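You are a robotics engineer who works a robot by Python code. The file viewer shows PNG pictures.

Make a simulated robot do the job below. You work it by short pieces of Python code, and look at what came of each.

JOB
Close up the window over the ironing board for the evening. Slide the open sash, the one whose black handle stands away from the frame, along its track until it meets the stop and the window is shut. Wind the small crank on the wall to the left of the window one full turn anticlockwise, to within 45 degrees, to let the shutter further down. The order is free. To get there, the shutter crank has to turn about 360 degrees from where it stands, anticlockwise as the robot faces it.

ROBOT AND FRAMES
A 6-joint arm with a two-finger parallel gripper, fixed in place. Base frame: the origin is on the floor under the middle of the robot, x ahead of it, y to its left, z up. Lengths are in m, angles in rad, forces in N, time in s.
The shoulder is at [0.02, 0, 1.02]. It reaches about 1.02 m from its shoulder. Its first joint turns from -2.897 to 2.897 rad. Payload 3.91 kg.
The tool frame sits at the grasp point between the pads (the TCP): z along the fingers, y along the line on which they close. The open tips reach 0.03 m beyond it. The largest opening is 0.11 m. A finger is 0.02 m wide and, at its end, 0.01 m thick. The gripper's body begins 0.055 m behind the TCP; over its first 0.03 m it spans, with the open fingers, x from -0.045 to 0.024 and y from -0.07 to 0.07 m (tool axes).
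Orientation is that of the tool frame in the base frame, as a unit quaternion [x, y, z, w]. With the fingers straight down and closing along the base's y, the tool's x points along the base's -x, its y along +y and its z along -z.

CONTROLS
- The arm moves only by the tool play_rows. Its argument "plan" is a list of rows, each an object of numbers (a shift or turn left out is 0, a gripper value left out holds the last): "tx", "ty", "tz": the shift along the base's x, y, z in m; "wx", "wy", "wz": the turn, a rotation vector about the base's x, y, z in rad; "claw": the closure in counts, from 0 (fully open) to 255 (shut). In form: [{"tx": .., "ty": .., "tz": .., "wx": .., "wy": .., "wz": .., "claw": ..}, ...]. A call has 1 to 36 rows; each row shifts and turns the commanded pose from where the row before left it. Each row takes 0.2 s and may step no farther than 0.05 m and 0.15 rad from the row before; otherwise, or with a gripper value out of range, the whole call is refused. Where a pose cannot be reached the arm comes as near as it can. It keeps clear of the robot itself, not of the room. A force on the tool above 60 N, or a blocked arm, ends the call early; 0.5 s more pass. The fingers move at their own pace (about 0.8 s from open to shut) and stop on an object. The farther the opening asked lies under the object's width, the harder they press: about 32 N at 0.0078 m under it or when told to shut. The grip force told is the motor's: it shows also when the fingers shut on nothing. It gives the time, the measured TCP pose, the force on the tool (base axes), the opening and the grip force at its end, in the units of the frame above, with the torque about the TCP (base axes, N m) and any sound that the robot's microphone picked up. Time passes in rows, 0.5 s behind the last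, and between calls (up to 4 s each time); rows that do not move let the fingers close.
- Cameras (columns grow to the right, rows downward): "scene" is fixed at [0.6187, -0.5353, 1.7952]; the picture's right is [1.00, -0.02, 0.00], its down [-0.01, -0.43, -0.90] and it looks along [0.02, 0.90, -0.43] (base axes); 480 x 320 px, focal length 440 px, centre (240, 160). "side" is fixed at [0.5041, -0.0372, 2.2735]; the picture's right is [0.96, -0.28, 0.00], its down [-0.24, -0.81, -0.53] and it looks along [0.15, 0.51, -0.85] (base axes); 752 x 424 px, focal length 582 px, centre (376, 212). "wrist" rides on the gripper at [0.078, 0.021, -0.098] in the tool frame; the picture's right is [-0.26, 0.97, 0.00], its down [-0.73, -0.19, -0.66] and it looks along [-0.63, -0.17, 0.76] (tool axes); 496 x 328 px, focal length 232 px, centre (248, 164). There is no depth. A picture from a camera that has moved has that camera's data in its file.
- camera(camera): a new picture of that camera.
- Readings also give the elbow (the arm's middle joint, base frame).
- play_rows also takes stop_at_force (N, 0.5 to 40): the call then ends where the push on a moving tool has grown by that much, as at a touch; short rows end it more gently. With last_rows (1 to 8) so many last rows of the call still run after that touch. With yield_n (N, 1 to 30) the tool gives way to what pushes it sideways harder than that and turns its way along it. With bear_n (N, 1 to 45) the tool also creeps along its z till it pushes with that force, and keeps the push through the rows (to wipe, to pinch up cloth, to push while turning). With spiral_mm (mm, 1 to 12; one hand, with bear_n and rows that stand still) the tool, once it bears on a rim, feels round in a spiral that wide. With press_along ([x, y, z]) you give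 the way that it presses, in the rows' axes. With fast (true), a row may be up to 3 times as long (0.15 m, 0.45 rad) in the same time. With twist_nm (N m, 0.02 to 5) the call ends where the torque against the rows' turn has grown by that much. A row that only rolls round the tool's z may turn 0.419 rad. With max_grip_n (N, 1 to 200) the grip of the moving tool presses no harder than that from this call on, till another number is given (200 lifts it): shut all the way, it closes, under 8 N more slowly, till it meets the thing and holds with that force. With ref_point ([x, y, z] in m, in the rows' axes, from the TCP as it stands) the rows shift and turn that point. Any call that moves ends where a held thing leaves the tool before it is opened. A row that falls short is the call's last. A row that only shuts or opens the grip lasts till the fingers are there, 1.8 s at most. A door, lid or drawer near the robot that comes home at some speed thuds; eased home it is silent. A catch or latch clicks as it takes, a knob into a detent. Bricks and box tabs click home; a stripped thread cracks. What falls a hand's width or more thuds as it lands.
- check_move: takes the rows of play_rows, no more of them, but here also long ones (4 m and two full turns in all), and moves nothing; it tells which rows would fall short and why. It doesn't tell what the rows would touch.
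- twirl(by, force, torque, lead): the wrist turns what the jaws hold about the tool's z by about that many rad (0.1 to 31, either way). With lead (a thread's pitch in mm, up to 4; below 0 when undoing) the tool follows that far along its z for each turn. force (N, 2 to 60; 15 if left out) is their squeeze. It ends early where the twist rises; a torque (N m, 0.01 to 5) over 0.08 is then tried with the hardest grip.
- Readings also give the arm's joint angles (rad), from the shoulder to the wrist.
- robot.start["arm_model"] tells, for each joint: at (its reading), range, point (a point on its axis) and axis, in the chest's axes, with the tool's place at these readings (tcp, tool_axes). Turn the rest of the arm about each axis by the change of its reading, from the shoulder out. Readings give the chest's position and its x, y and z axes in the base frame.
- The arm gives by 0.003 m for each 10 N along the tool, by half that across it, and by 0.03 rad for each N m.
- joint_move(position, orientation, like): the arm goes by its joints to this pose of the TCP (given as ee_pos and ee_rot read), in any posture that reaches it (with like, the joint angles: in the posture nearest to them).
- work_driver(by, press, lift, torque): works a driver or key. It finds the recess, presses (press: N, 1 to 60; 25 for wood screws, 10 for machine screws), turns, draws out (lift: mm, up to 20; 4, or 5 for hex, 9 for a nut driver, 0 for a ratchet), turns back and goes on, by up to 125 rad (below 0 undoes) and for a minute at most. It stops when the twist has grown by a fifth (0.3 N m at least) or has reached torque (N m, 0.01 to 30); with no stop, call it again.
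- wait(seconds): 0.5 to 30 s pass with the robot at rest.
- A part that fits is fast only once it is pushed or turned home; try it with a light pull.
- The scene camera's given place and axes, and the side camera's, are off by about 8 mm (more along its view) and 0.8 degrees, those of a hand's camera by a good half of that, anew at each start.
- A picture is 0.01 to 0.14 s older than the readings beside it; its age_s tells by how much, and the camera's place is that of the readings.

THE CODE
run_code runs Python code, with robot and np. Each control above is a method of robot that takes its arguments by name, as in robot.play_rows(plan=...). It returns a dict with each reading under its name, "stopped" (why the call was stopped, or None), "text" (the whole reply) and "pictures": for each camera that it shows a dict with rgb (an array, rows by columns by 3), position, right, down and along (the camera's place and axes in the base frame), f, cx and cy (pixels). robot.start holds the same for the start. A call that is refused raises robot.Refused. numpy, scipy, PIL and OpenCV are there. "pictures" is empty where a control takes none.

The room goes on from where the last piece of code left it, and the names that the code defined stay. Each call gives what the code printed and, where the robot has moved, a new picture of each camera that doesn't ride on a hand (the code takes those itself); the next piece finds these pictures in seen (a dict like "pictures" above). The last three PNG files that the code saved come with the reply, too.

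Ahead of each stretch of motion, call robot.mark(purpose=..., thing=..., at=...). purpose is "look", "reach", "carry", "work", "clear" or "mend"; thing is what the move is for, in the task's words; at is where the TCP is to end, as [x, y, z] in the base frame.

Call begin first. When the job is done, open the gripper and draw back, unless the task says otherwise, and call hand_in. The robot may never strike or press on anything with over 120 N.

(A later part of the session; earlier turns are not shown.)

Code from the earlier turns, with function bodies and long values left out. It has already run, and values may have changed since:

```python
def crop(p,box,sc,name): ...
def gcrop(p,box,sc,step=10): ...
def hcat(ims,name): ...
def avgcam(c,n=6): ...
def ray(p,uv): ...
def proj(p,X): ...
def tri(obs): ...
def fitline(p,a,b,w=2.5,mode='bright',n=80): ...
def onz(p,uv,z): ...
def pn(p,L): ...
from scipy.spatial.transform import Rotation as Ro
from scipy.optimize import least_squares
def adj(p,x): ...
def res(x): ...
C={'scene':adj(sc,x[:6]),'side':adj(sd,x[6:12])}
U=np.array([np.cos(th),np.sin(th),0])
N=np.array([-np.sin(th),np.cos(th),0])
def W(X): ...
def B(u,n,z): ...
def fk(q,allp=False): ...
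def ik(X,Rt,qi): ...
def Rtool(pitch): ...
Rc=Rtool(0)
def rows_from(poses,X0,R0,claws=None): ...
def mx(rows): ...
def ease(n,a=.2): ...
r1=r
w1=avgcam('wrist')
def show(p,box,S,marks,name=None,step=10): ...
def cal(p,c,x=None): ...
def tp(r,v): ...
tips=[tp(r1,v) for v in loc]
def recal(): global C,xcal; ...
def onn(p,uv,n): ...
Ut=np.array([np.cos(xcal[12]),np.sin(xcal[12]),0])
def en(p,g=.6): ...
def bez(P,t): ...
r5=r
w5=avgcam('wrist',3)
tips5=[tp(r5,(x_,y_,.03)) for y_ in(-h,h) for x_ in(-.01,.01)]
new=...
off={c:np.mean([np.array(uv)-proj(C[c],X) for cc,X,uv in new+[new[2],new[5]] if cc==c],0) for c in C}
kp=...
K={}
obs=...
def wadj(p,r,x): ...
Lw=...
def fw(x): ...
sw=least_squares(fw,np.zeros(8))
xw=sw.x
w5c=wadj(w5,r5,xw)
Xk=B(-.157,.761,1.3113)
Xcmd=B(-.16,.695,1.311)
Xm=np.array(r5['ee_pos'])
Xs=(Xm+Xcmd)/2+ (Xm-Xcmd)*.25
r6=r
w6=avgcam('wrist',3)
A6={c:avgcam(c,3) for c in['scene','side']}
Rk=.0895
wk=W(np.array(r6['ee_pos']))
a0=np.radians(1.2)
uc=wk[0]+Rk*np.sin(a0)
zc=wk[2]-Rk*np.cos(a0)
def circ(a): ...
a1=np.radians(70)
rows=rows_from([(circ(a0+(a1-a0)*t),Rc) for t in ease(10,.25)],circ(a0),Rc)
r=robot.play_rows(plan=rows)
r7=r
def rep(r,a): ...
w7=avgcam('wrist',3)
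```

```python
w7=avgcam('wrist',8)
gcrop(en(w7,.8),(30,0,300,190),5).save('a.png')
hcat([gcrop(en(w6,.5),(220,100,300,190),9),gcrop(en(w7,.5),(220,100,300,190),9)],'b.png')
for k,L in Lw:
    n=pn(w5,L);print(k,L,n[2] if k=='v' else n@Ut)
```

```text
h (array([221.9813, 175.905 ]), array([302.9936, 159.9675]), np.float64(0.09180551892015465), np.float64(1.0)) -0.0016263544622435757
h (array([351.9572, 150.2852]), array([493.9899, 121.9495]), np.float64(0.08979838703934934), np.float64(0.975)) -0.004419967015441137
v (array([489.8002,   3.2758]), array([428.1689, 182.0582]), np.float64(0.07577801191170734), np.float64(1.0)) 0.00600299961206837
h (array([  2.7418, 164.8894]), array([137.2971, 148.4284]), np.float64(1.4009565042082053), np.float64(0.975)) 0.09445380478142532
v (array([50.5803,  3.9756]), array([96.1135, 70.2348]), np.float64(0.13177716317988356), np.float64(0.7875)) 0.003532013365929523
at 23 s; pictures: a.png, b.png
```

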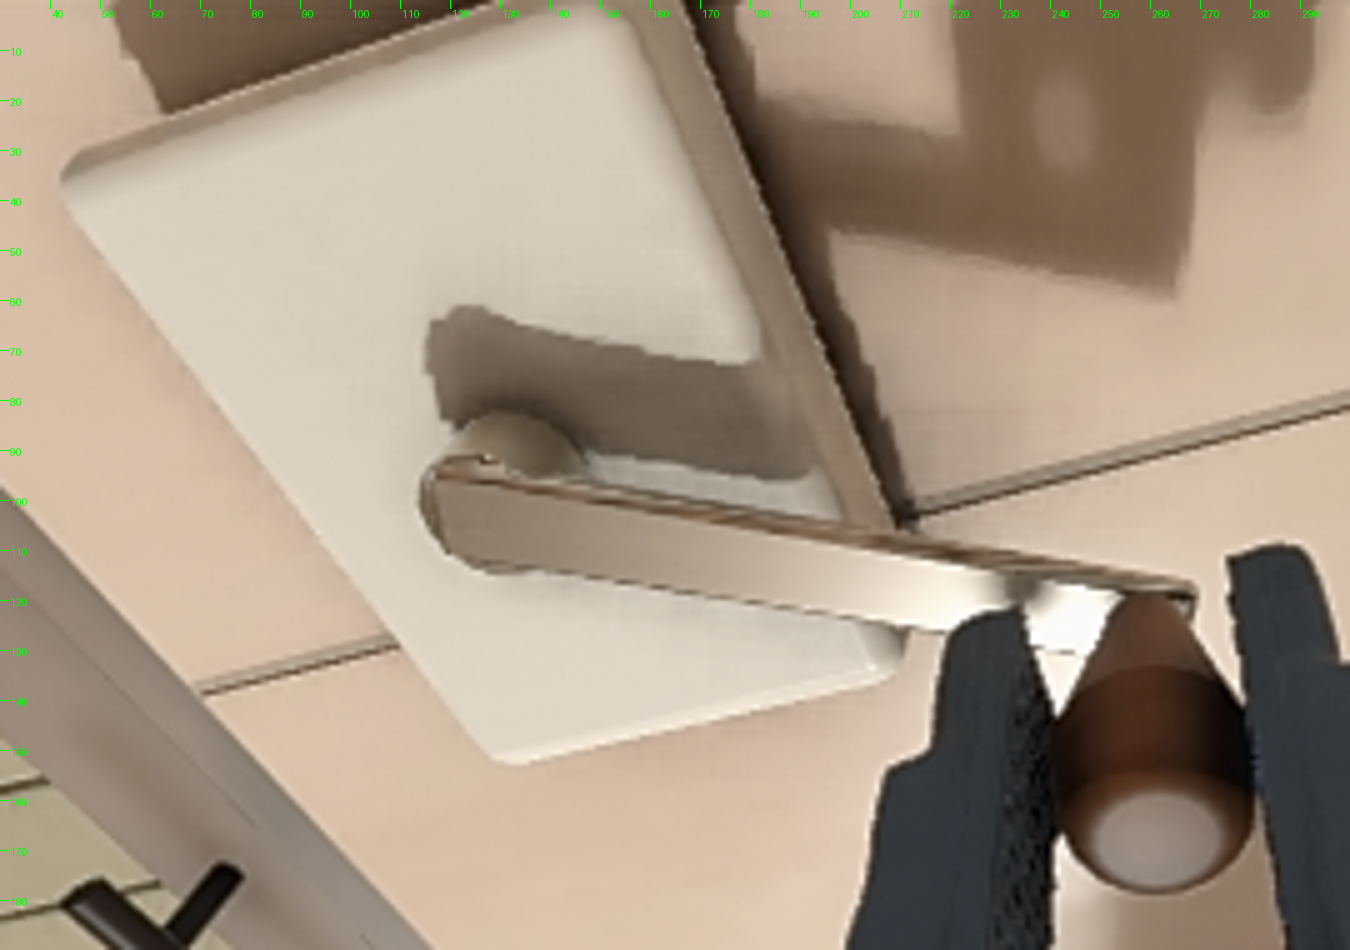

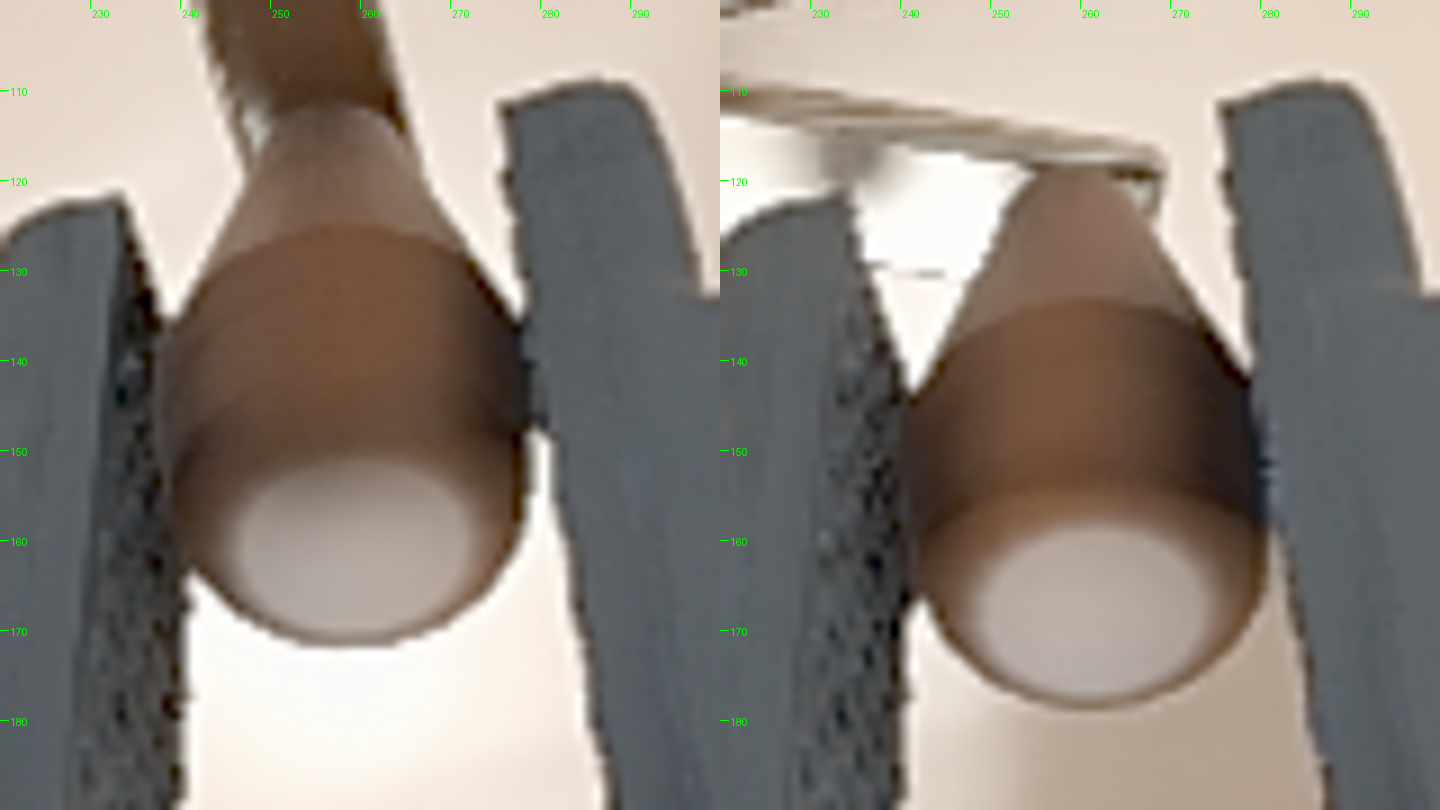

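```python
V={5:(w5,r5),6:(w6,r6),7:(w7,r7),1:(w1,r1)}
LW=[(5,k,L) for i,(k,L) in enumerate(Lw) if i!=3]
LW+=[(7,'h',fitline(w7,(216,102.5),(436,46),mode='dark')),(7,'v',fitline(w7,(442,52),(408.5,186),mode='dark')),(6,'h',fitline(w6,(330,193),(480,166),mode='dark')),(6,'v',fitline(w6,(60,3),(193,200),mode='edge'))]
for l in LW[4:]:print(l)
AL=[(5,-1,fitline(w5,(221.5,3),(241,72),mode='edge',w=2)),(5,1,fitline(w5,(239.8,3),(256.3,72),mode='edge',w=2)),
(6,-1,fitline(w6,(209.5,3),(244,110),mode='edge',w=2)),(6,1,fitline(w6,(239,3),(264,110),mode='edge',w=2)),
(7,-1,fitline(w7,(140,114),(217,126),mode='edge',w=1.5)),(7,1,fitline(w7,(150,96),(265,116),mode='edge',w=1.5))]
for l in AL:print(l)
fo=[(5,-1,-1,(222.3,149.3)),(5,1,-1,(212.7,126.7)),(5,1,1,(298.5,105.7)),(1,-1,-1,(230.8,145.3)),(1,1,-1,(222,124)),(1,1,1,(288.2,108.3)),(6,1,-1,(233.7,121.3)),(6,1,1,(275.3,111.3))]
endf={5:(251.2,102.5),6:(259.0,160.5),7:(261.6,167.6)};root={6:(256.7,118.2),7:(258.8,124.8)}
hb={5:(103.5,84),6:(68.7,116),7:(46.7,178.5)};ht={5:(163,170),6:(150,210)}
def model(x,det=False):
    u0,z0,R_,ne,nr,hw=x[8:14];ang=dict(zip((5,6,7),x[14:17]))
    P={i:wadj(*V[i],x) for i in V};out={}
    out['prior']=list(x[:3]/np.radians(.35))+list(x[3:6]/.004)+list(x[6:8]/.001)+[(nr-.804)/.003,(ne-.759)/.003]
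    out['fing']=[e for i,sx,sy,uv in fo for e in proj(P[i],tp(V[i][1],(sx*(.01+x[6]),sy*(V[i][1]['gripper_width']/2+x[7]),.03)))-uv]
    out['lines']=[(pn(P[i],L)[2] if k=='v' else pn(P[i],L)@U)/.003 for i,k,L in LW]
    kn=lambda i,n:B(u0-R_*np.sin(ang[i]),n,z0+R_*np.cos(ang[i]))
    out['end']=[e/.4 for i in endf for e in proj(P[i],kn(i,ne))-endf[i]]
    out['root']=[e/.7 for i in root for e in proj(P[i],kn(i,nr))-root[i]]
    out['hub']=list((proj(P[7],B(u0,nr+.003,z0))-(128.5,102.5))/1.)+list((proj(P[7],B(u0,.824,z0))-(133.3,95.5))/1.5)
    out['arm']=[]
    for i,sg,L in AL:
        for uv in L[:2]:
            q=W(onn(P[i],uv,nr+(.005 if (i,sg)==(7,1) else .001)));out['arm'].append((-(q[0]-u0)*np.cos(ang[i])-(q[2]-z0)*np.sin(ang[i])-sg*hw)/.0006)
    out['grip']=[((kn(i,.775)-np.array(V[i][1]['ee_pos']))@Ro.from_quat(V[i][1]['ee_rot']).as_matrix()[:,1])/.0003 for i in(6,7)]
    out['h']=[e for i in hb for e in proj(P[i],B(*x[17:20]))-hb[i]]
    return out if det else np.concatenate(list(out.values()))
x0=np.r_[np.zeros(8),-.156,1.222,.09,.759,.804,.008,0,.02,1.16,0,.836,1.286]
sw=least_squares(model,x0,x_scale='jac');xw=sw.x;sig=np.sqrt(np.diag(np.linalg.inv(sw.jac.T@sw.jac)))
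print(sw.cost,xw[:8]);print('u0,z0,R,ne,nr,hw',xw[8:14],sig[8:14]);print(np.degrees(xw[14:17]),xw[17:])
for k,v in model(xw,True).items():print(k,np.round(v,1))
u0,z0,R_=xw[8:11]
for i,a in zip((6,7),xw[15:17]):print(i,'knob-TCP',np.array([u0-R_*np.sin(a),0,z0+R_*np.cos(a)])-W(tp(V[i][1],(0,0,.012))))
print(uc,zc,Rk)
```

```text
(7, 'h', (array([215.9853, 102.4411]), array([436.3403,  47.3613]), np.float64(0.054066879200726614), np.float64(1.0)))
(7, 'v', (array([443.4419,  52.3909]), array([407.3042, 185.6758]), np.float64(0.07106926620116688), np.float64(1.0)))
(6, 'h', (array([330.2193, 194.2791]), array([480.4333, 168.5278]), np.float64(0.06518744580918544), np.float64(1.0)))
(6, 'v', (array([62.467,  1.389]), array([192.4125, 200.3836]), np.float64(0.44460277207227655), np.float64(1.0)))
(5, -1, (array([220.9884,   3.147 ]), array([240.7923,  72.0597]), np.float64(0.2011979677936817), np.float64(0.775)))
(5, 1, (array([239.8992,   2.9783]), array([255.0433,  72.2746]), np.float64(0.8761141747281194), np.float64(1.0)))
(6, -1, (array([209.4741,   3.0084]), array([244.0051, 109.9984]), np.float64(0.13963400105578166), np.float64(0.725)))
(6, 1, (array([238.5263,   3.1158]), array([264.6287, 109.8462]), np.float64(0.1117896759029536), np.float64(0.8)))
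(7, -1, (array([139.8739, 114.8968]), array([217.0352, 125.7494]), np.float64(0.3104316621611019), np.float64(0.9625)))
(7, 1, (array([149.9459,  96.3222]), array([265.0589, 115.6489]), np.float64(0.11856835244501618), np.float64(0.775)))
19.42313820690257 [-0.0004  0.0012  0.0056 -0.     -0.0055  0.0007 -0.001   0.0004]
u0,z0,R,ne,nr,hw [-0.157   1.223   0.0895  0.7619  0.8062  0.0065] [0.0003 0.0008 0.0004 0.0012 0.0012 0.0002]
[-0.2652 -0.1402 65.0471] [0.0002 0.8418 1.2885]
prior [-0.1  0.2  0.9 -0.  -1.4  0.2 -1.   0.4  0.7  1. ]
fing [ 0.3  0.6  0.5  1.5  0.8  2.  -0.5 -0.  -0.5 -0.9 -1.  -1.1 -0.7 -0.7 -1.  -0.7]
lines [ 0.6 -0.3  0.3 -0.1  0.4  0.   0.2 -0.4]
end [-0.5  0.7  0.3 -0.1 -0.4 -0.2]
root [-0.2  1.  -0.1  0.8]
hub [-0.9  0.2  1.6 -1.5]
arm [-0.6 -0.   0.5 -1.3 -1.7 -0.2  0.1  0.4 -0.5  0.7 -0.5 -1.6]
grip [-0.3 -0.6]
h [-0.3 -0.1  0.6  0.1 -0.5 -0.1]
6 knob-TCP [ 0.0001 -0.7747  0.0015]
7 knob-TCP [ 0.0001 -0.7748  0.008 ]
-0.15501517097514492 1.2215196288290013 0.0895
at 23 s; pictures: none, as the robot has not moved
```

```python
rk=.0129
def cmd(a,P,dl,psi):
    # TCP (u,z) for crank angle a, preload P (towards tool +y), knob offset dl (towards tool -x), hand roll psi
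    ey=np.array([-np.cos(psi),-np.sin(psi)]);eu=np.array([-np.sin(psi),np.cos(psi)])
    return np.array([u0-R_*np.sin(a),z0+R_*np.cos(a)])+P*ey-dl*eu
rng=np.random.default_rng(0);M=300
PAR=dict(mu=rng.uniform(.5,1.3,M),k=rng.uniform(3000,6700,M),f=rng.uniform(1.5,4,M),du=rng.normal(0,.0005,M),dz=rng.normal(0,.0007,M))
def sim(path,th0,d0,P0=2.2):
    # path rows: u,z,psi commanded ; quasi-static rolling/slipping model
    mu,k,f=PAR['mu'],PAR['k'],PAR['f'];cu=u0+PAR['du'];cz=z0+PAR['dz']
    g=path[0];ey=np.array([-np.cos(g[2]),-np.sin(g[2])]);eu=np.array([-np.sin(g[2]),np.cos(g[2])])
    ku=g[0]-P0/k*ey[0]+d0*eu[0];kz=g[1]-P0/k*ey[1]+d0*eu[1]
    Rr=np.hypot(ku-cu,kz-cz);th=np.arctan2(-(ku-cu),kz-cz);th+=2*np.pi*np.round((th0-th)/(2*np.pi));D=[];F=[]
    for g0,g1 in zip(path[:-1],path[1:]):
        for t in np.linspace(0,1,13)[1:]:
            gp=g;g=g0+(g1-g0)*t
            def st(th,g):
                eu_=cu-Rr*np.sin(th)-g[0];ez_=cz+Rr*np.cos(th)-g[1]
                return k*(eu_*np.cos(g[2])+ez_*np.sin(g[2])),-eu_*np.sin(g[2])+ez_*np.cos(g[2])
            dprev=st(th,gp)[1];cand=th+np.linspace(0,.06,121)[:,None]
            P,d=st(cand,g);ph=cand-g[2];sl=d-dprev;ro=rk*np.abs(cand-th-(g[2]-gp[2]))
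            SN=np.maximum(18,np.abs(P));fd=np.where(sl>ro,mu*SN,np.where(sl<-ro,-mu*SN,mu*P*np.sign(cand-th-(g[2]-gp[2]))))
            drive=P*np.cos(ph)+fd*np.sin(ph)-f
            ok=drive<=0;ok[-1]=True;i=ok.argmax(0);th=cand[i,np.arange(M)]-np.where(i>0,.00025,0)
        P,d=st(th,g);D.append(d);F.append(P)
    return np.array(D),np.array(F)
gstart=np.r_[W(circ(a1))[[0,2]],0];th7=xw[16];d7=z0+R_*np.cos(th7)-gstart[1];print(d7,(u0-R_*np.sin(th7))-gstart[0])
def mk(As,tab):
    tab=np.array(tab,float);o=[]
    for a in As:
        P,dl,ps=[np.interp(a,tab[:,0],tab[:,j]) for j in(1,2,3)]
        o.append(np.r_[cmd(np.radians(a),P/1e3,dl/1e3,np.radians(ps)),np.radians(ps)])
    return np.array(o)
def trial(tab,As):
    D,F=sim(np.vstack([gstart,mk(As,tab)]),th7,d7)
    for a,d,f in zip(As,D,F):print(int(a),np.round(np.percentile(d*1e3,[2,50,98]),1),np.round(np.percentile(f,[2,50,98]),0))
As=np.arange(70,361,10)
print('A');trial([(65,.9,8.6,0),(70,2,7.5,0),(105,2,-.4,0),(115,1,-1.5,0),(125,0,-.5,0),(145,-1,3,0),(180,-1,0,0),(200,-.8,0,0),(360,-.7,0,105)],As)
```

```text
0.00858808808560152 0.0009257842422976392
A
70 [7.4 7.4 7.8] [ 5.  7. 10.]
80 [5.1 5.2 5.6] [ 5.  8. 11.]
90 [2.8 3.  4.4] [ 4.  8. 12.]
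100 [0.4 0.8 6. ] [ 1.  7. 14.]
110 [-2.   0.6  7.8] [-11.   3.  14.]
120 [-4.7  2.5  9.6] [-30.  -8.  22.]
130 [-7.7  4.2 11.6] [-48. -16.  47.]
140 [-1.4  3.2 11.3] [-59. -10.  14.]
150 [0.3 2.3 9.8] [-69.  -5.   9.]
160 [-1.   1.5  3.7] [-8. -4. -2.]
170 [-1.9  0.5  2.5] [-5. -3. -2.]
180 [-2.7 -0.3  1.8] [-4. -3. -2.]
190 [-2.7 -0.2  1.9] [-4. -2. -1.]
200 [-2.8 -0.2  2.1] [-3. -2. -1.]
210 [-3.  -0.3  2.1] [-5. -3. -2.]
220 [-2.9 -0.3  2.1] [-5. -3. -2.]
230 [-2.9 -0.3  2.1] [-4. -3. -2.]
240 [-3.  -0.4  2.3] [-4. -3. -2.]
250 [-2.9 -0.4  2.3] [-4. -3. -2.]
260 [-3.  -0.4  2.3] [-4. -3. -2.]
270 [-3.2 -0.4  2.3] [-4. -3. -2.]
280 [-3.2 -0.5  2.4] [-4. -3. -2.]
290 [-3.4 -0.5  2.5] [-4. -3. -2.]
300 [-3.6 -0.5  2.5] [-4. -3. -2.]
310 [-3.7 -0.5  2.8] [-4. -3. -2.]
320 [-3.9 -0.6  3. ] [-4. -3. -2.]
330 [-4.  -0.6  3.2] [-4. -3. -2.]
340 [-4.4 -0.8  3.5] [-5. -3. -2.]
350 [-4.9 -1.   3.7] [-5. -3. -2.]
360 [-5.4 -1.3  3.9] [-5. -3. -2.]
at 23 s; pictures: none, as the robot has not moved
```

```python
PAR['mu']=rng.uniform(.7,1.2,M)
rr=rk*1e3*np.pi/180
def tabf(P1,af,P2,ae,P3=-1):
    df=8.6-rr*(af-65)
    return [(65,.9,8.6,0),(70,P1,8.6-5*rr,0),(af,P1,df,0),(af+2,P2,df+rr,0),(ae,P2,df+rr*(ae-af-1),0),(180,P3,0,0),(200,-.8,0,0),(360,-.9,0,105)]
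out=[]
for P1 in(2.5,3.5):
  for af in(108,113,118):
    for P2 in(-.5,-1.2):
      for ae in(140,148):
        As=np.r_[np.linspace(70,af,7),np.linspace(af+2,170,8)]
        D,F=sim(np.vstack([gstart,mk(As,tabf(P1,af,P2,ae))]),th7,d7)
        print(P1,af,P2,ae,np.round(np.percentile(np.abs(D[2:]).max(0)*1e3,[50,90,99]),1),np.round(np.percentile(np.abs(F).max(0),[50,90,99])))
```

```text
2.5 108 -0.5 140 [5.7 6.4 8.6] [13. 18. 33.]
2.5 108 -0.5 148 [6.7 8.  9.2] [12. 17. 29.]
2.5 108 -1.2 140 [5.7 6.4 8.3] [13. 19. 28.]
2.5 108 -1.2 148 [6.5 7.7 8.9] [12. 18. 24.]
2.5 113 -0.5 140 [4.4 6.  9. ] [14. 24. 42.]
2.5 113 -0.5 148 [5.4 6.4 9. ] [13. 23. 39.]
2.5 113 -1.2 140 [4.3 5.8 8.8] [15. 26. 45.]
2.5 113 -1.2 148 [5.2 6.3 8.9] [14. 26. 42.]
2.5 118 -0.5 140 [3.8 5.2 9.2] [15. 30. 48.]
2.5 118 -0.5 148 [3.9 5.2 9.2] [14. 28. 45.]
2.5 118 -1.2 140 [3.8 4.9 9.2] [16. 33. 52.]
2.5 118 -1.2 148 [3.8 5.  8.7] [15. 32. 50.]
3.5 108 -0.5 140 [5.6 6.2 6.9] [17. 22. 29.]
3.5 108 -0.5 148 [6.6 7.8 8.5] [16. 21. 29.]
3.5 108 -1.2 140 [5.6 6.2 6.7] [17. 22. 28.]
3.5 108 -1.2 148 [6.4 7.7 8.2] [16. 21. 25.]
3.5 113 -0.5 140 [4.3 4.9 5.7] [17. 22. 27.]
3.5 113 -0.5 148 [5.2 5.8 6.7] [16. 20. 27.]
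3.5 113 -1.2 140 [4.3 4.8 5.7] [17. 22. 29.]
3.5 113 -1.2 148 [5.1 5.6 6.3] [17. 21. 27.]
3.5 118 -0.5 140 [3.8 4.  6.4] [17. 23. 29.]
3.5 118 -0.5 148 [3.8 4.1 6.4] [17. 23. 29.]
3.5 118 -1.2 140 [3.8 4.  4.7] [18. 24. 32.]
3.5 118 -1.2 148 [3.8 4.  5. ] [17. 24. 32.]
at 23 s; pictures: none, as the robot has not moved
```

```python
tab=tabf(3.1,113,-.8,144)
As=[68,74,82,90,98,106,113,116,123,130,137,144,153,163,172,178,180]
trial(tab,As)
G=mk(As,tab)
poses=[(B(g[0],wk[1],g[1]),Rc) for g in G]
rows=rows_from(poses,circ(a1),Rc);print(mx(rows))
robot.mark(purpose='work',thing='shutter crank',at=poses[-1][0].tolist())
r=robot.play_rows(plan=rows);print(r['text']);r8=r;Xcmd=poses[-1][0]
print(W(np.array(r['ee_pos'])),W(np.array(r['ee_pos'])-Xcmd),W(np.array(r['wrist_force'])),W(np.array(r['wrist_torque'])))
w8=avgcam('wrist',3)
show(en(wadj(w8,r8,xw)),(0,0,496,328),3,[B(u0,xw[12],z0),tp(r8,(0,0,0))],'a.png',20)
```

```text
68 [7.9 8.  8.1] [ 6.  9. 11.]
74 [6.5 6.6 6.8] [ 9. 13. 17.]
82 [4.7 4.8 5. ] [ 9. 13. 18.]
90 [2.7 2.8 3.2] [ 8. 13. 19.]
98 [0.7 0.9 1.6] [ 8. 13. 20.]
106 [-1.1 -0.9 -0.1] [ 7. 13. 22.]
113 [-2.6 -2.5  0.4] [ 3. 13. 23.]
116 [-3.2 -2.3  0.8] [-15.  -4.   4.]
123 [-1.7 -0.8  2.3] [-17.  -4.   7.]
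130 [-0.1  0.8  3.9] [-19.  -4.  10.]
137 [1.6 2.4 5.3] [-22.  -4.  11.]
144 [2.6 4.  5.4] [-18.  -3.  11.]
153 [0.9 3.3 5.2] [-12.  -6.  -3.]
163 [-0.5  1.9  3.8] [-6. -4. -2.]
172 [-1.7  0.7  2.7] [-5. -3. -2.]
178 [-2.4 -0.   2. ] [-4. -3. -2.]
180 [-2.7 -0.3  1.8] [-4. -3. -2.]
(np.float64(0.015229259419324796), np.float64(0.0))
time: 26.5
ee_pos: [0.4236, 0.6519, 1.109]
ee_rot: [-0.285, 0.665, 0.263, 0.638]
wrist_force: [-4.6, 0.4, -47.0]
wrist_torque: [-0.49, 0.31, 0.1]
gripper_width: 0.0109
finger_force: 16.6
joint angles: [-1.094, 0.698, 0.0, 1.443, 0.552, -0.592, -0.471]
elbow: [0.1302, 0.2222, 1.3591]
joints allow a turn about the tool's z of: [3.491, -2.443]
chest position: [0.0006, 0.001, 1.0198]
chest axes: [[1.0, 0.0, -0.0005], [0.0, 1.0, -0.0011], [0.0005, 0.0011, 1.0]]
[-0.1583  0.7611  1.109 ] [-0.0023 -0.0015 -0.0244] [ -3.5477  -2.9553 -47.    ] [-0.5662 -0.125   0.1   ]
at 27 s; pictures: scene, side, a.png
```

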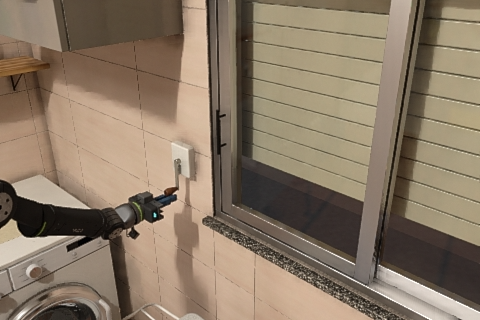

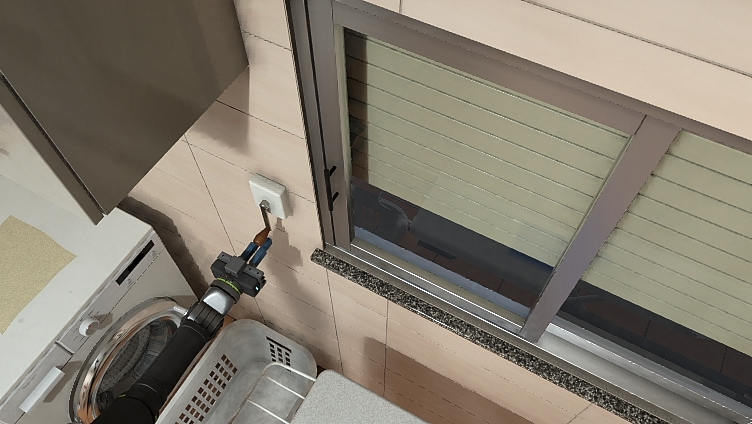

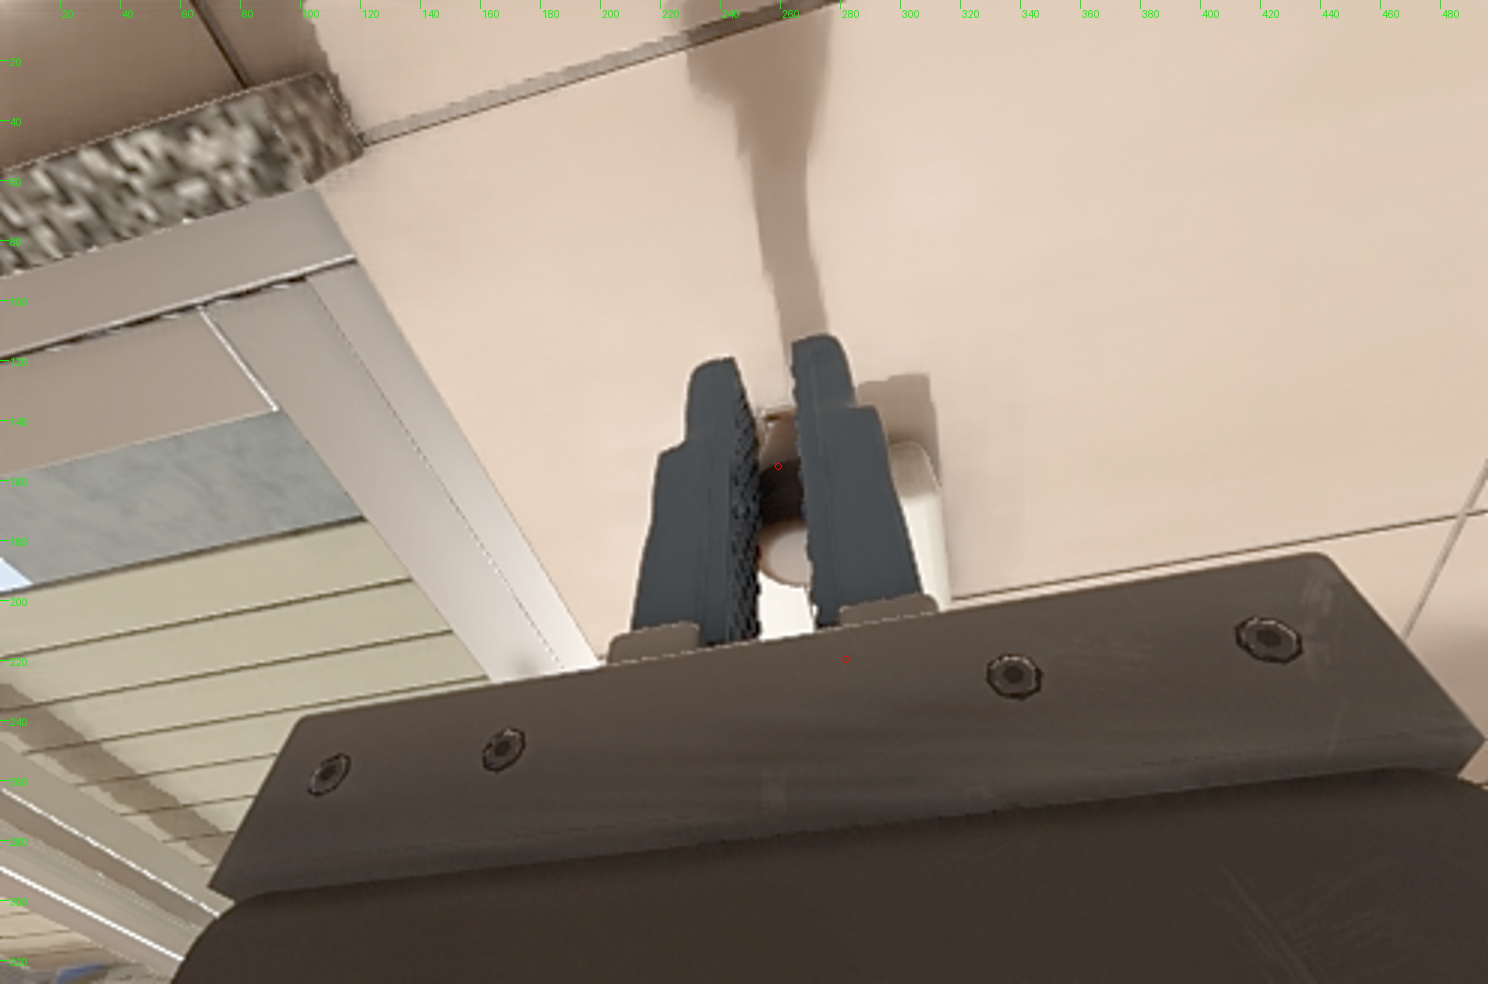

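```python
kq=W(onn(wadj(w8,r8,xw),(266.3,184.3),xw[11]));print('knob',kq,'angle',np.degrees(np.arctan2(-(kq[0]-u0),kq[2]-z0))%360,'R',np.hypot(kq[0]-u0,kq[2]-z0))
assert abs(kq[0]-u0)<.006 and abs(kq[2]-(z0-R_))<.006
def Rpsi(psi):return Ro.from_rotvec(-N*psi).as_matrix()@Rc
ab=np.pi+np.arcsin((kq[0]-u0)/R_)
def circ2(a):return B(u0-R_*np.sin(a),wk[1],z0+R_*np.cos(a))
Xt=circ2(ab);Xl=Xcmd+B(-.001,0,-.025);ps0=np.radians(-85)
poses=[(Xcmd+(Xl-Xcmd)*.5,Rc),(Xl,Rc),(Xl,Rc)]+[(Xl+(Xt-Xl)*t,Rpsi(ps0*s_)) for t,s_ in zip((.2,.45,.7,.87,.96,1,1,1,1,1,1,1),ease(12,.15))]
rows=rows_from(poses,Xcmd,Rc,claws=[None,None,135]+[None]*12);print(mx(rows))
rows[2]={'claw':135}
rest=[(circ2(a),Rpsi(ps0+a-ab)) for a in np.linspace(ab,2*np.pi,13)[1:]]
chk=robot.check_move(plan=rows_from(poses+rest,Xcmd,Rc))['text'];print(chk)
robot.mark(purpose='mend',thing='knob of the shutter crank',at=Xt.tolist())
if not chk.startswith('every'):rows=rows[:3];poses=poses[:3]
r=robot.play_rows(plan=rows);print(r['text']);r9=r;Xcmd,Rcmd=poses[-1]
print(W(np.array(r['ee_pos'])),W(np.array(r['ee_pos'])-Xcmd),W(np.array(r['wrist_force'])),Ro.from_matrix(Ro.from_quat(r['ee_rot']).as_matrix()@Rcmd.T).as_rotvec())
w9=avgcam('wrist',4)
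show(en(wadj(w9,r9,xw)),(0,0,496,328),3,[B(u0,xw[12],z0),tp(r9,(0,0,0))],'a.png',20)
show(en(wadj(w9,r9,xw)),(200,50,400,190),7,[B(u0,xw[12],z0),tp(r9,(0,0,0))],'b.png')
```

```text
knob [-0.1575  0.7619  1.1312] angle 179.73097579901315 R 0.09172803697272436
(np.float64(0.012509996003196761), np.float64(0.14544410433286098))
every row is in reach
time: 32.8
ee_pos: [0.4249, 0.6525, 1.1314]
ee_rot: [0.241, 0.665, 0.641, 0.298]
wrist_force: [-0.1, 0.8, 0.2]
wrist_torque: [0.01, 0.01, -0.01]
gripper_width: 0.0512
finger_force: 0.1
joint angles: [-1.096, 0.686, 0.0, 1.428, 0.553, -0.616, 1.019]
elbow: [0.1299, 0.2177, 1.3661]
joints allow a turn about the tool's z of: [1.92, -4.014]
chest position: [-0.0005, 0.0003, 1.0201]
chest axes: [[1.0, 0.0, 0.0], [0.0, 1.0, -0.0001], [0.0, 0.0001, 1.0]]
[-0.1578  0.7625  1.1314] [-0.0004 -0.0002 -0.002 ] [-0.6344  0.4976  0.2   ] [-0.0006  0.0003 -0.0016]
at 33 s; pictures: scene, side, a.png, b.png
```

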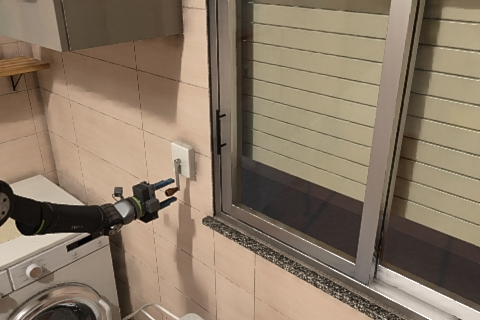

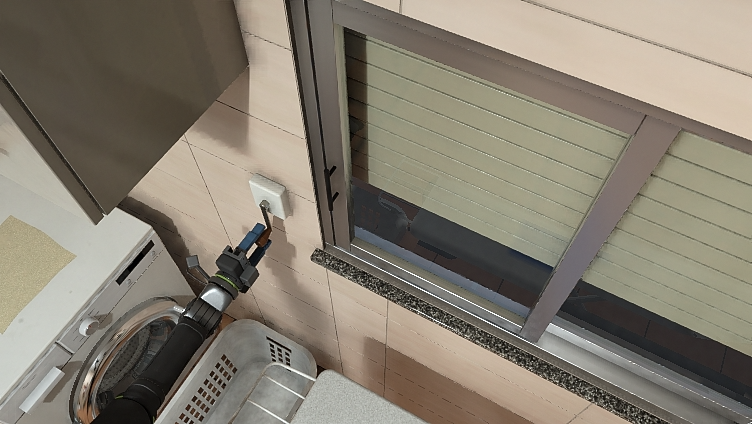

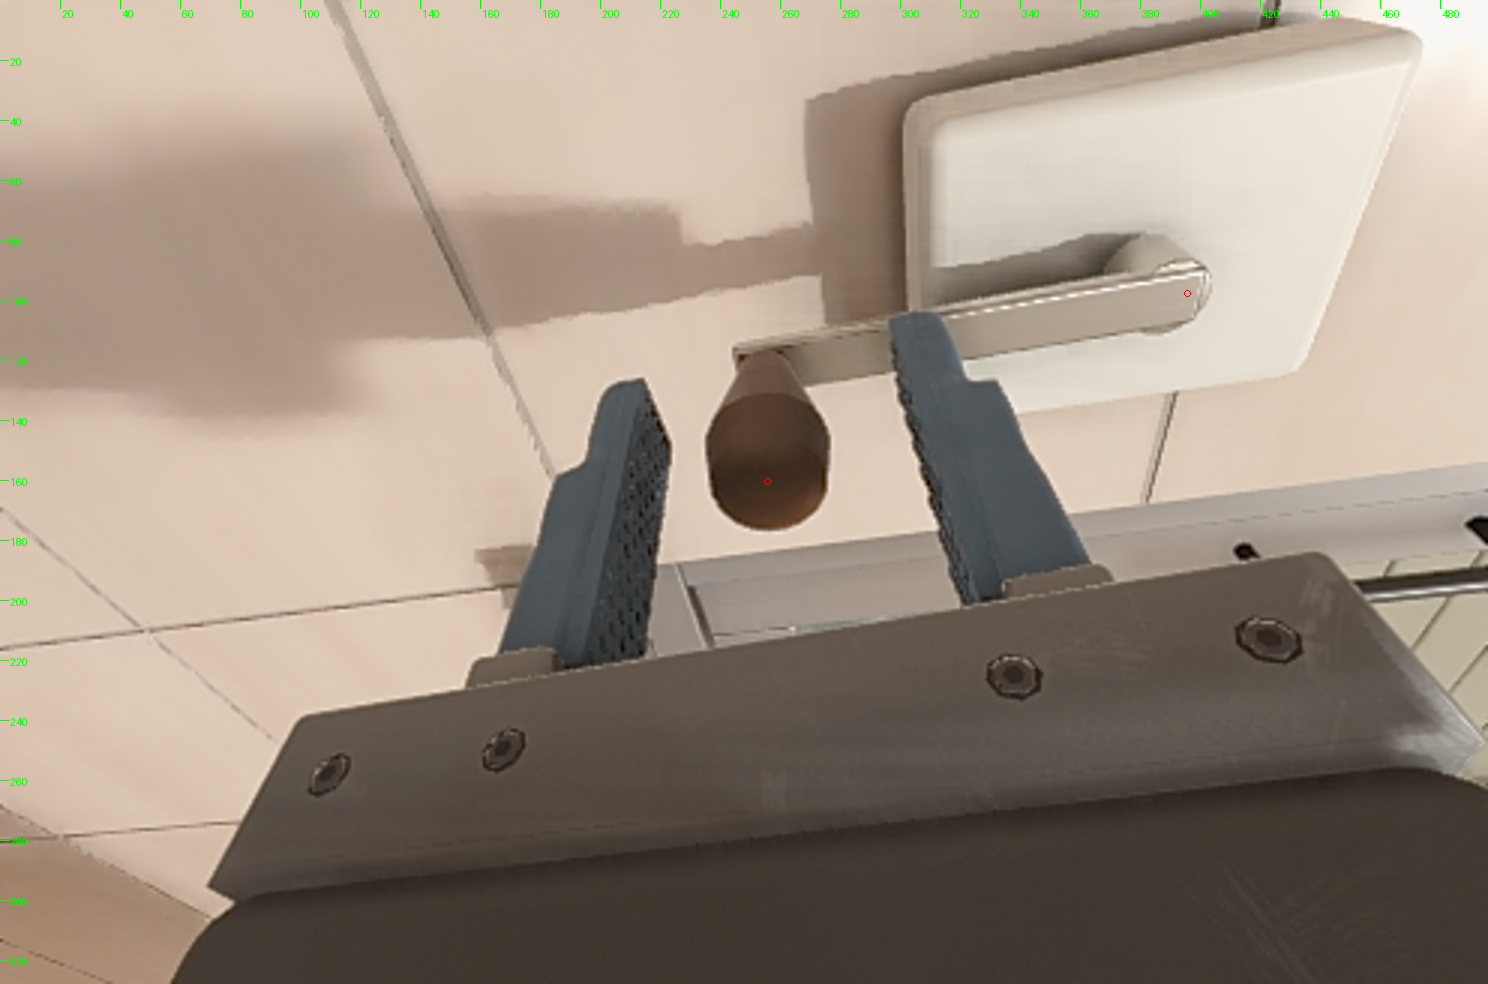

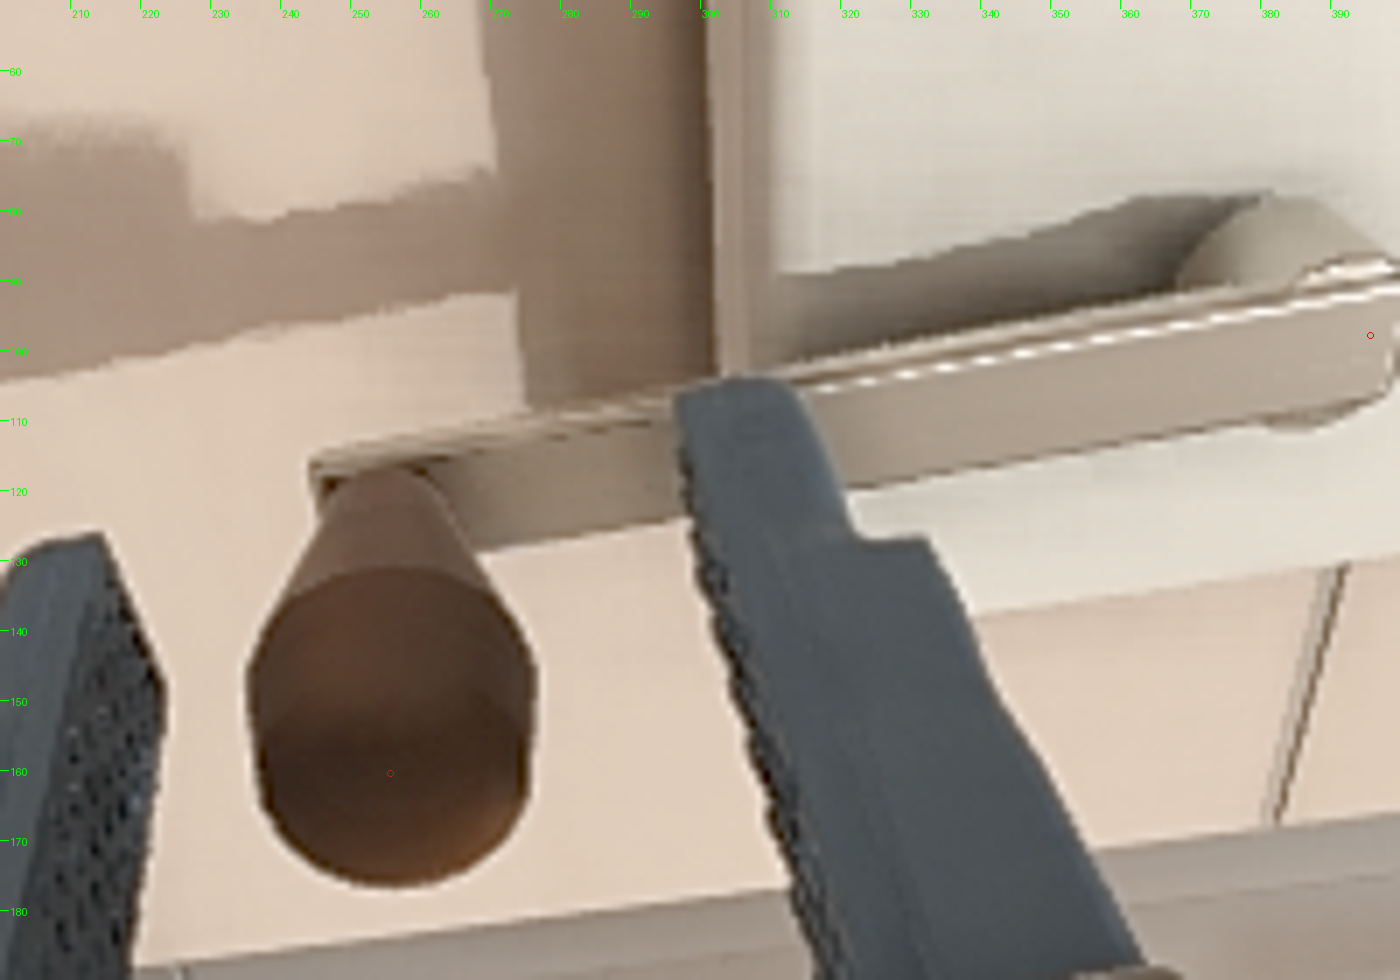

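```python
def intool(p,r):
    Rt=Ro.from_quat(r['ee_rot']).as_matrix();q=dict(p);q['position']=Rt.T@(p['position']-np.array(r['ee_pos']))
    for k in('right','down','along'):q[k]=Rt.T@p[k]
    return q
for p,r_ in((w1,r1),(w5,r5),(w6,r6),(w7,r7),(w8,r8),(w9,r9)):
    q=intool(p,r_);print(q['position'],q['along'])
wt=intool(wadj(w6,r6,xw),r6)
ze=xw[11]-wk[1];zr=xw[12]-wk[1]
for name,r_,e,ro_,hub in(('w6',r6,(259.0,160.5),(256.7,118.2),None),('w7',r7,(261.6,167.6),(258.8,124.8),(128.5,102.5)),('w9',r9,(257.2,165.2),(255.2,122.6),(387.8,98.5))):
    a=onz(wt,e,ze);b=onz(wt,ro_,zr);print(name,a,b,W(tp(r_,a)),W(tp(r_,b)))
    if hub:c=onz(wt,hub,zr+.003);print('   hub',c,W(tp(r_,c)),np.linalg.norm((c-b)[:2]))
for sx in(-1,1):
  for sy in(-1,1):print(sx,sy,proj(wt,np.array([sx*.009,sy*(r9['gripper_width']/2+.0004),.03])))
A9={c:avgcam(c,4) for c in['scene','side']}
hcat([gcrop(en(A9['scene']),(140,150,200,210),13),gcrop(en(A9['side']),(232,195,292,255),13)],'b.png')
gcrop(en(w9),(350,65,420,125),12).save('a.png')
```

```text
[ 0.0781  0.0206 -0.0977] [-0.6346 -0.1678  0.7545]
[ 0.0796  0.0209 -0.0966] [-0.6336 -0.1723  0.7543]
[ 0.0784  0.0205 -0.0978] [-0.6346 -0.1663  0.7547]
[ 0.0773  0.0206 -0.0983] [-0.6332 -0.1682  0.7555]
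[ 0.0768  0.02   -0.0978] [-0.6327 -0.1683  0.7559]
[ 0.0786  0.0225 -0.0967] [-0.6321 -0.1681  0.7565]
w6 [-0.0015 -0.0002 -0.0008] [-0.0009  0.0002  0.0435] [-0.1567  0.7619  1.3125] [-0.1571  0.8062  1.312 ]
w7 [-0.0069  0.     -0.0008] [-0.0064  0.0003  0.0435] [-0.2384  0.7619  1.2596] [-0.2386  0.8062  1.2593]
   hub [ 0.0315 -0.0796  0.0465] [-0.1583  0.8091  1.222 ] 0.08846671331126033
w9 [-0.0045 -0.0019 -0.0008] [-0.004  -0.0017  0.0435] [-0.1532  0.7617  1.1299] [-0.1536  0.806   1.1301]
   hub [-0.0113  0.0869  0.0465] [-0.1541  0.809   1.2189] 0.08884330636563124
-1 -1 [222.9927 147.2773]
-1 1 [299.2763 130.0846]
1 -1 [213.5887 125.3085]
1 1 [295.5637 105.2949]
at 33 s; pictures: b.png, a.png
```

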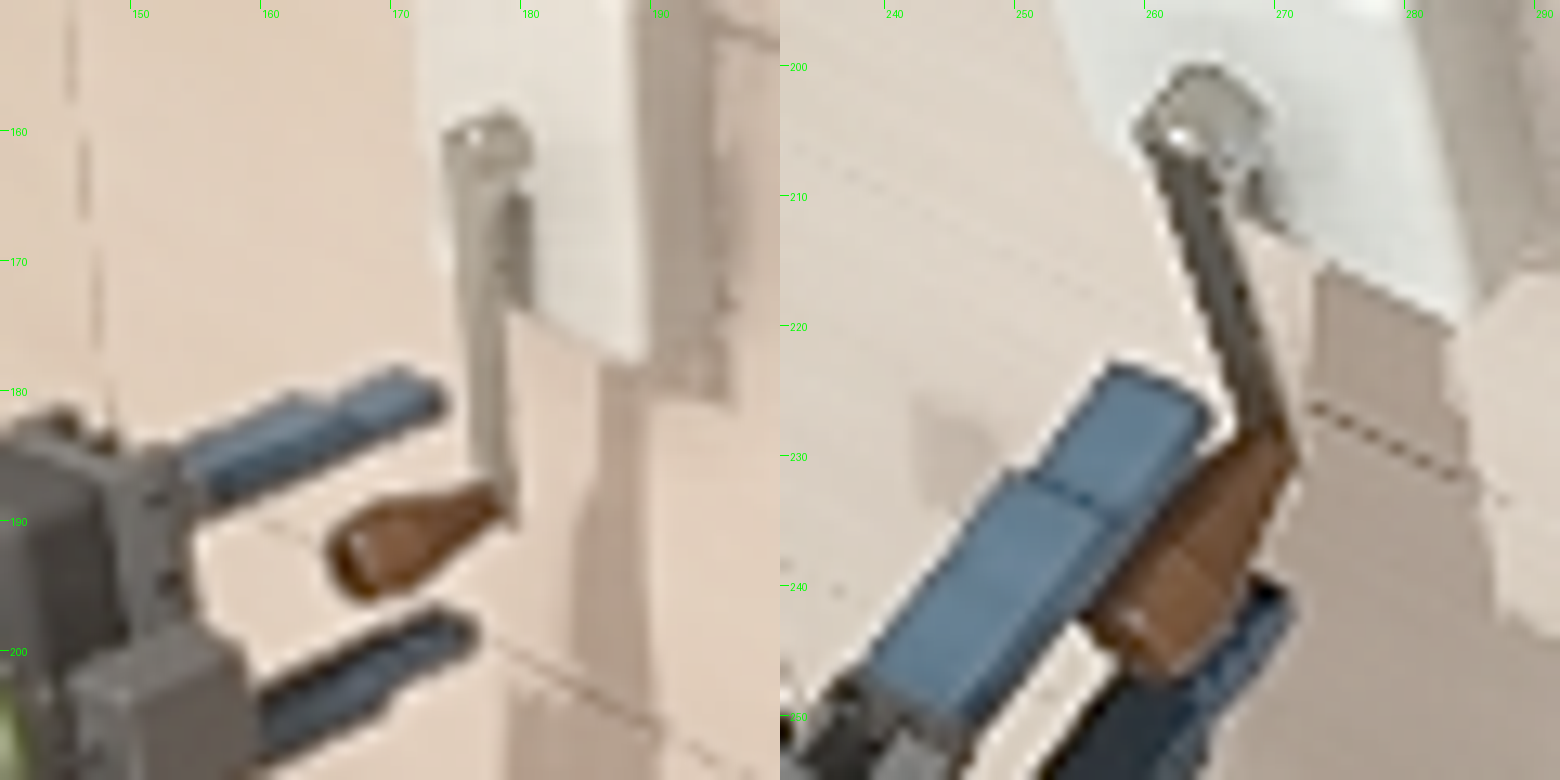

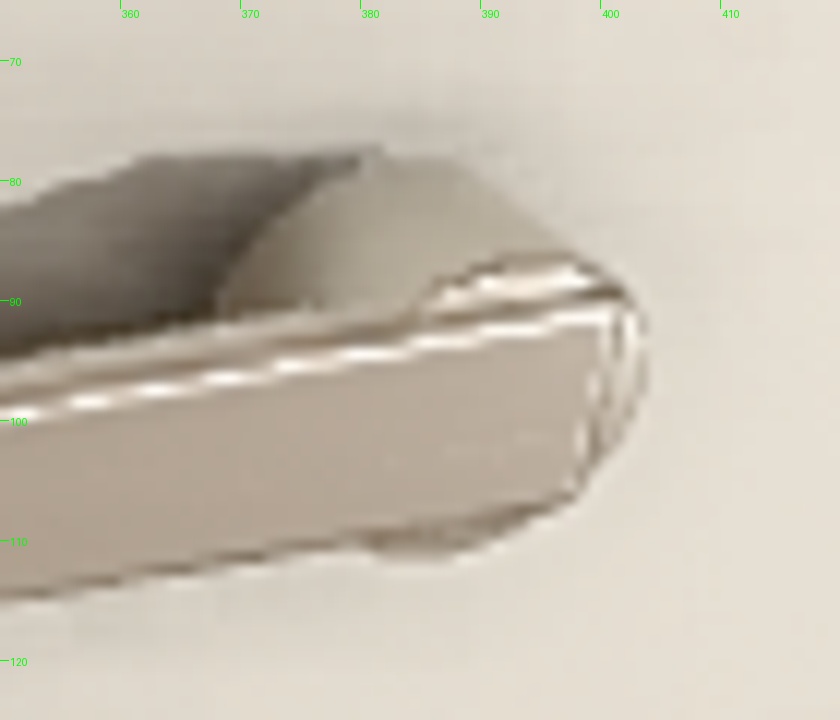

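```python
Xg2=Xcmd+Rcmd@np.array([-.004,-.0017,0])
robot.mark(purpose='mend',thing='knob of the shutter crank',at=Xg2.tolist())
r=robot.play_rows(plan=rows_from([(Xg2,Rcmd)],Xcmd,Rcmd)+[{'claw':255}],max_grip_n=200);print(r['text']);r10=r;Xcmd=Xg2
F=W(np.array(r['wrist_force']));print(W(np.array(r['ee_pos'])),W(Xcmd),F)
w10=avgcam('wrist',3);ims=[gcrop(en(w10),(200,80,320,200),6)]
if np.linalg.norm(F)<7 and abs(r['gripper_width']-.025)<.002:
    Cn=Xcmd+B(-.0008,0,.0902)
    poses=[]
    for t in ease(26,.15):
        Q=Ro.from_rotvec(-N*np.radians(179.5)*t).as_matrix();poses.append((Cn+Q@(Xcmd-Cn),Q@Rcmd))
    rows=rows_from(poses,Xcmd,Rcmd);print(mx(rows),W(Cn),W(poses[-1][0]))
    assert robot.check_move(plan=rows)['text'].startswith('every')
    robot.mark(purpose='work',thing='shutter crank',at=poses[-1][0].tolist())
    r=robot.play_rows(plan=rows);print(r['text']);r11=r;Xcmd,Rcmd=poses[-1]
    print(W(np.array(r['ee_pos'])),W(np.array(r['wrist_force'])),W(np.array(r['wrist_torque'])))
    w11=avgcam('wrist',3);ims.append(gcrop(en(w11),(200,80,320,200),6))
hcat(ims,'a.png')
```

```text
time: 33.7
ee_pos: [0.4271, 0.65, 1.1293]
ee_rot: [0.24, 0.665, 0.641, 0.298]
wrist_force: [1.0, -1.5, -0.7]
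wrist_torque: [0.02, -0.07, 0.01]
gripper_width: 0.0249
finger_force: 32.3
joint angles: [-1.091, 0.686, 0.0, 1.433, 0.539, -0.616, 1.028]
elbow: [0.1306, 0.2137, 1.3643]
joints allow a turn about the tool's z of: [1.92, -4.014]
chest position: [-0.0004, 0.0002, 1.0201]
chest axes: [[1.0, 0.0, -0.0001], [0.0, 1.0, 0.0], [0.0001, 0.0, 1.0]]
[-0.1545  0.7623  1.1293] [-0.1533  0.7627  1.1321] [ 1.7663 -0.3608 -0.7   ]
(np.float64(0.0127764283461957), np.float64(0.14175864286560372)) [-0.1541  0.7627  1.2223] [-0.1541  0.7627  1.3125]
time: 39.2
ee_pos: [0.428, 0.6498, 1.3099]
ee_rot: [0.667, -0.245, 0.296, -0.638]
wrist_force: [-0.1, -3.4, -14.2]
wrist_torque: [-0.22, 0.05, -0.03]
gripper_width: 0.025
finger_force: 32.1
joint angles: [-1.091, 0.506, 0.0, 1.216, 1.15, -0.337, -2.777]
elbow: [0.1016, 0.1567, 1.4015]
joints allow a turn about the tool's z of: [5.76, -0.175]
chest position: [-0.0003, 0.0003, 1.0201]
chest axes: [[1.0, 0.0, -0.0002], [0.0, 1.0, -0.0002], [0.0002, 0.0002, 1.0]]
[-0.1537  0.7628  1.3099] [  2.3233  -2.4844 -14.2   ] [-0.1914 -0.1194 -0.03  ]
at 39 s; pictures: scene, side, a.png
```

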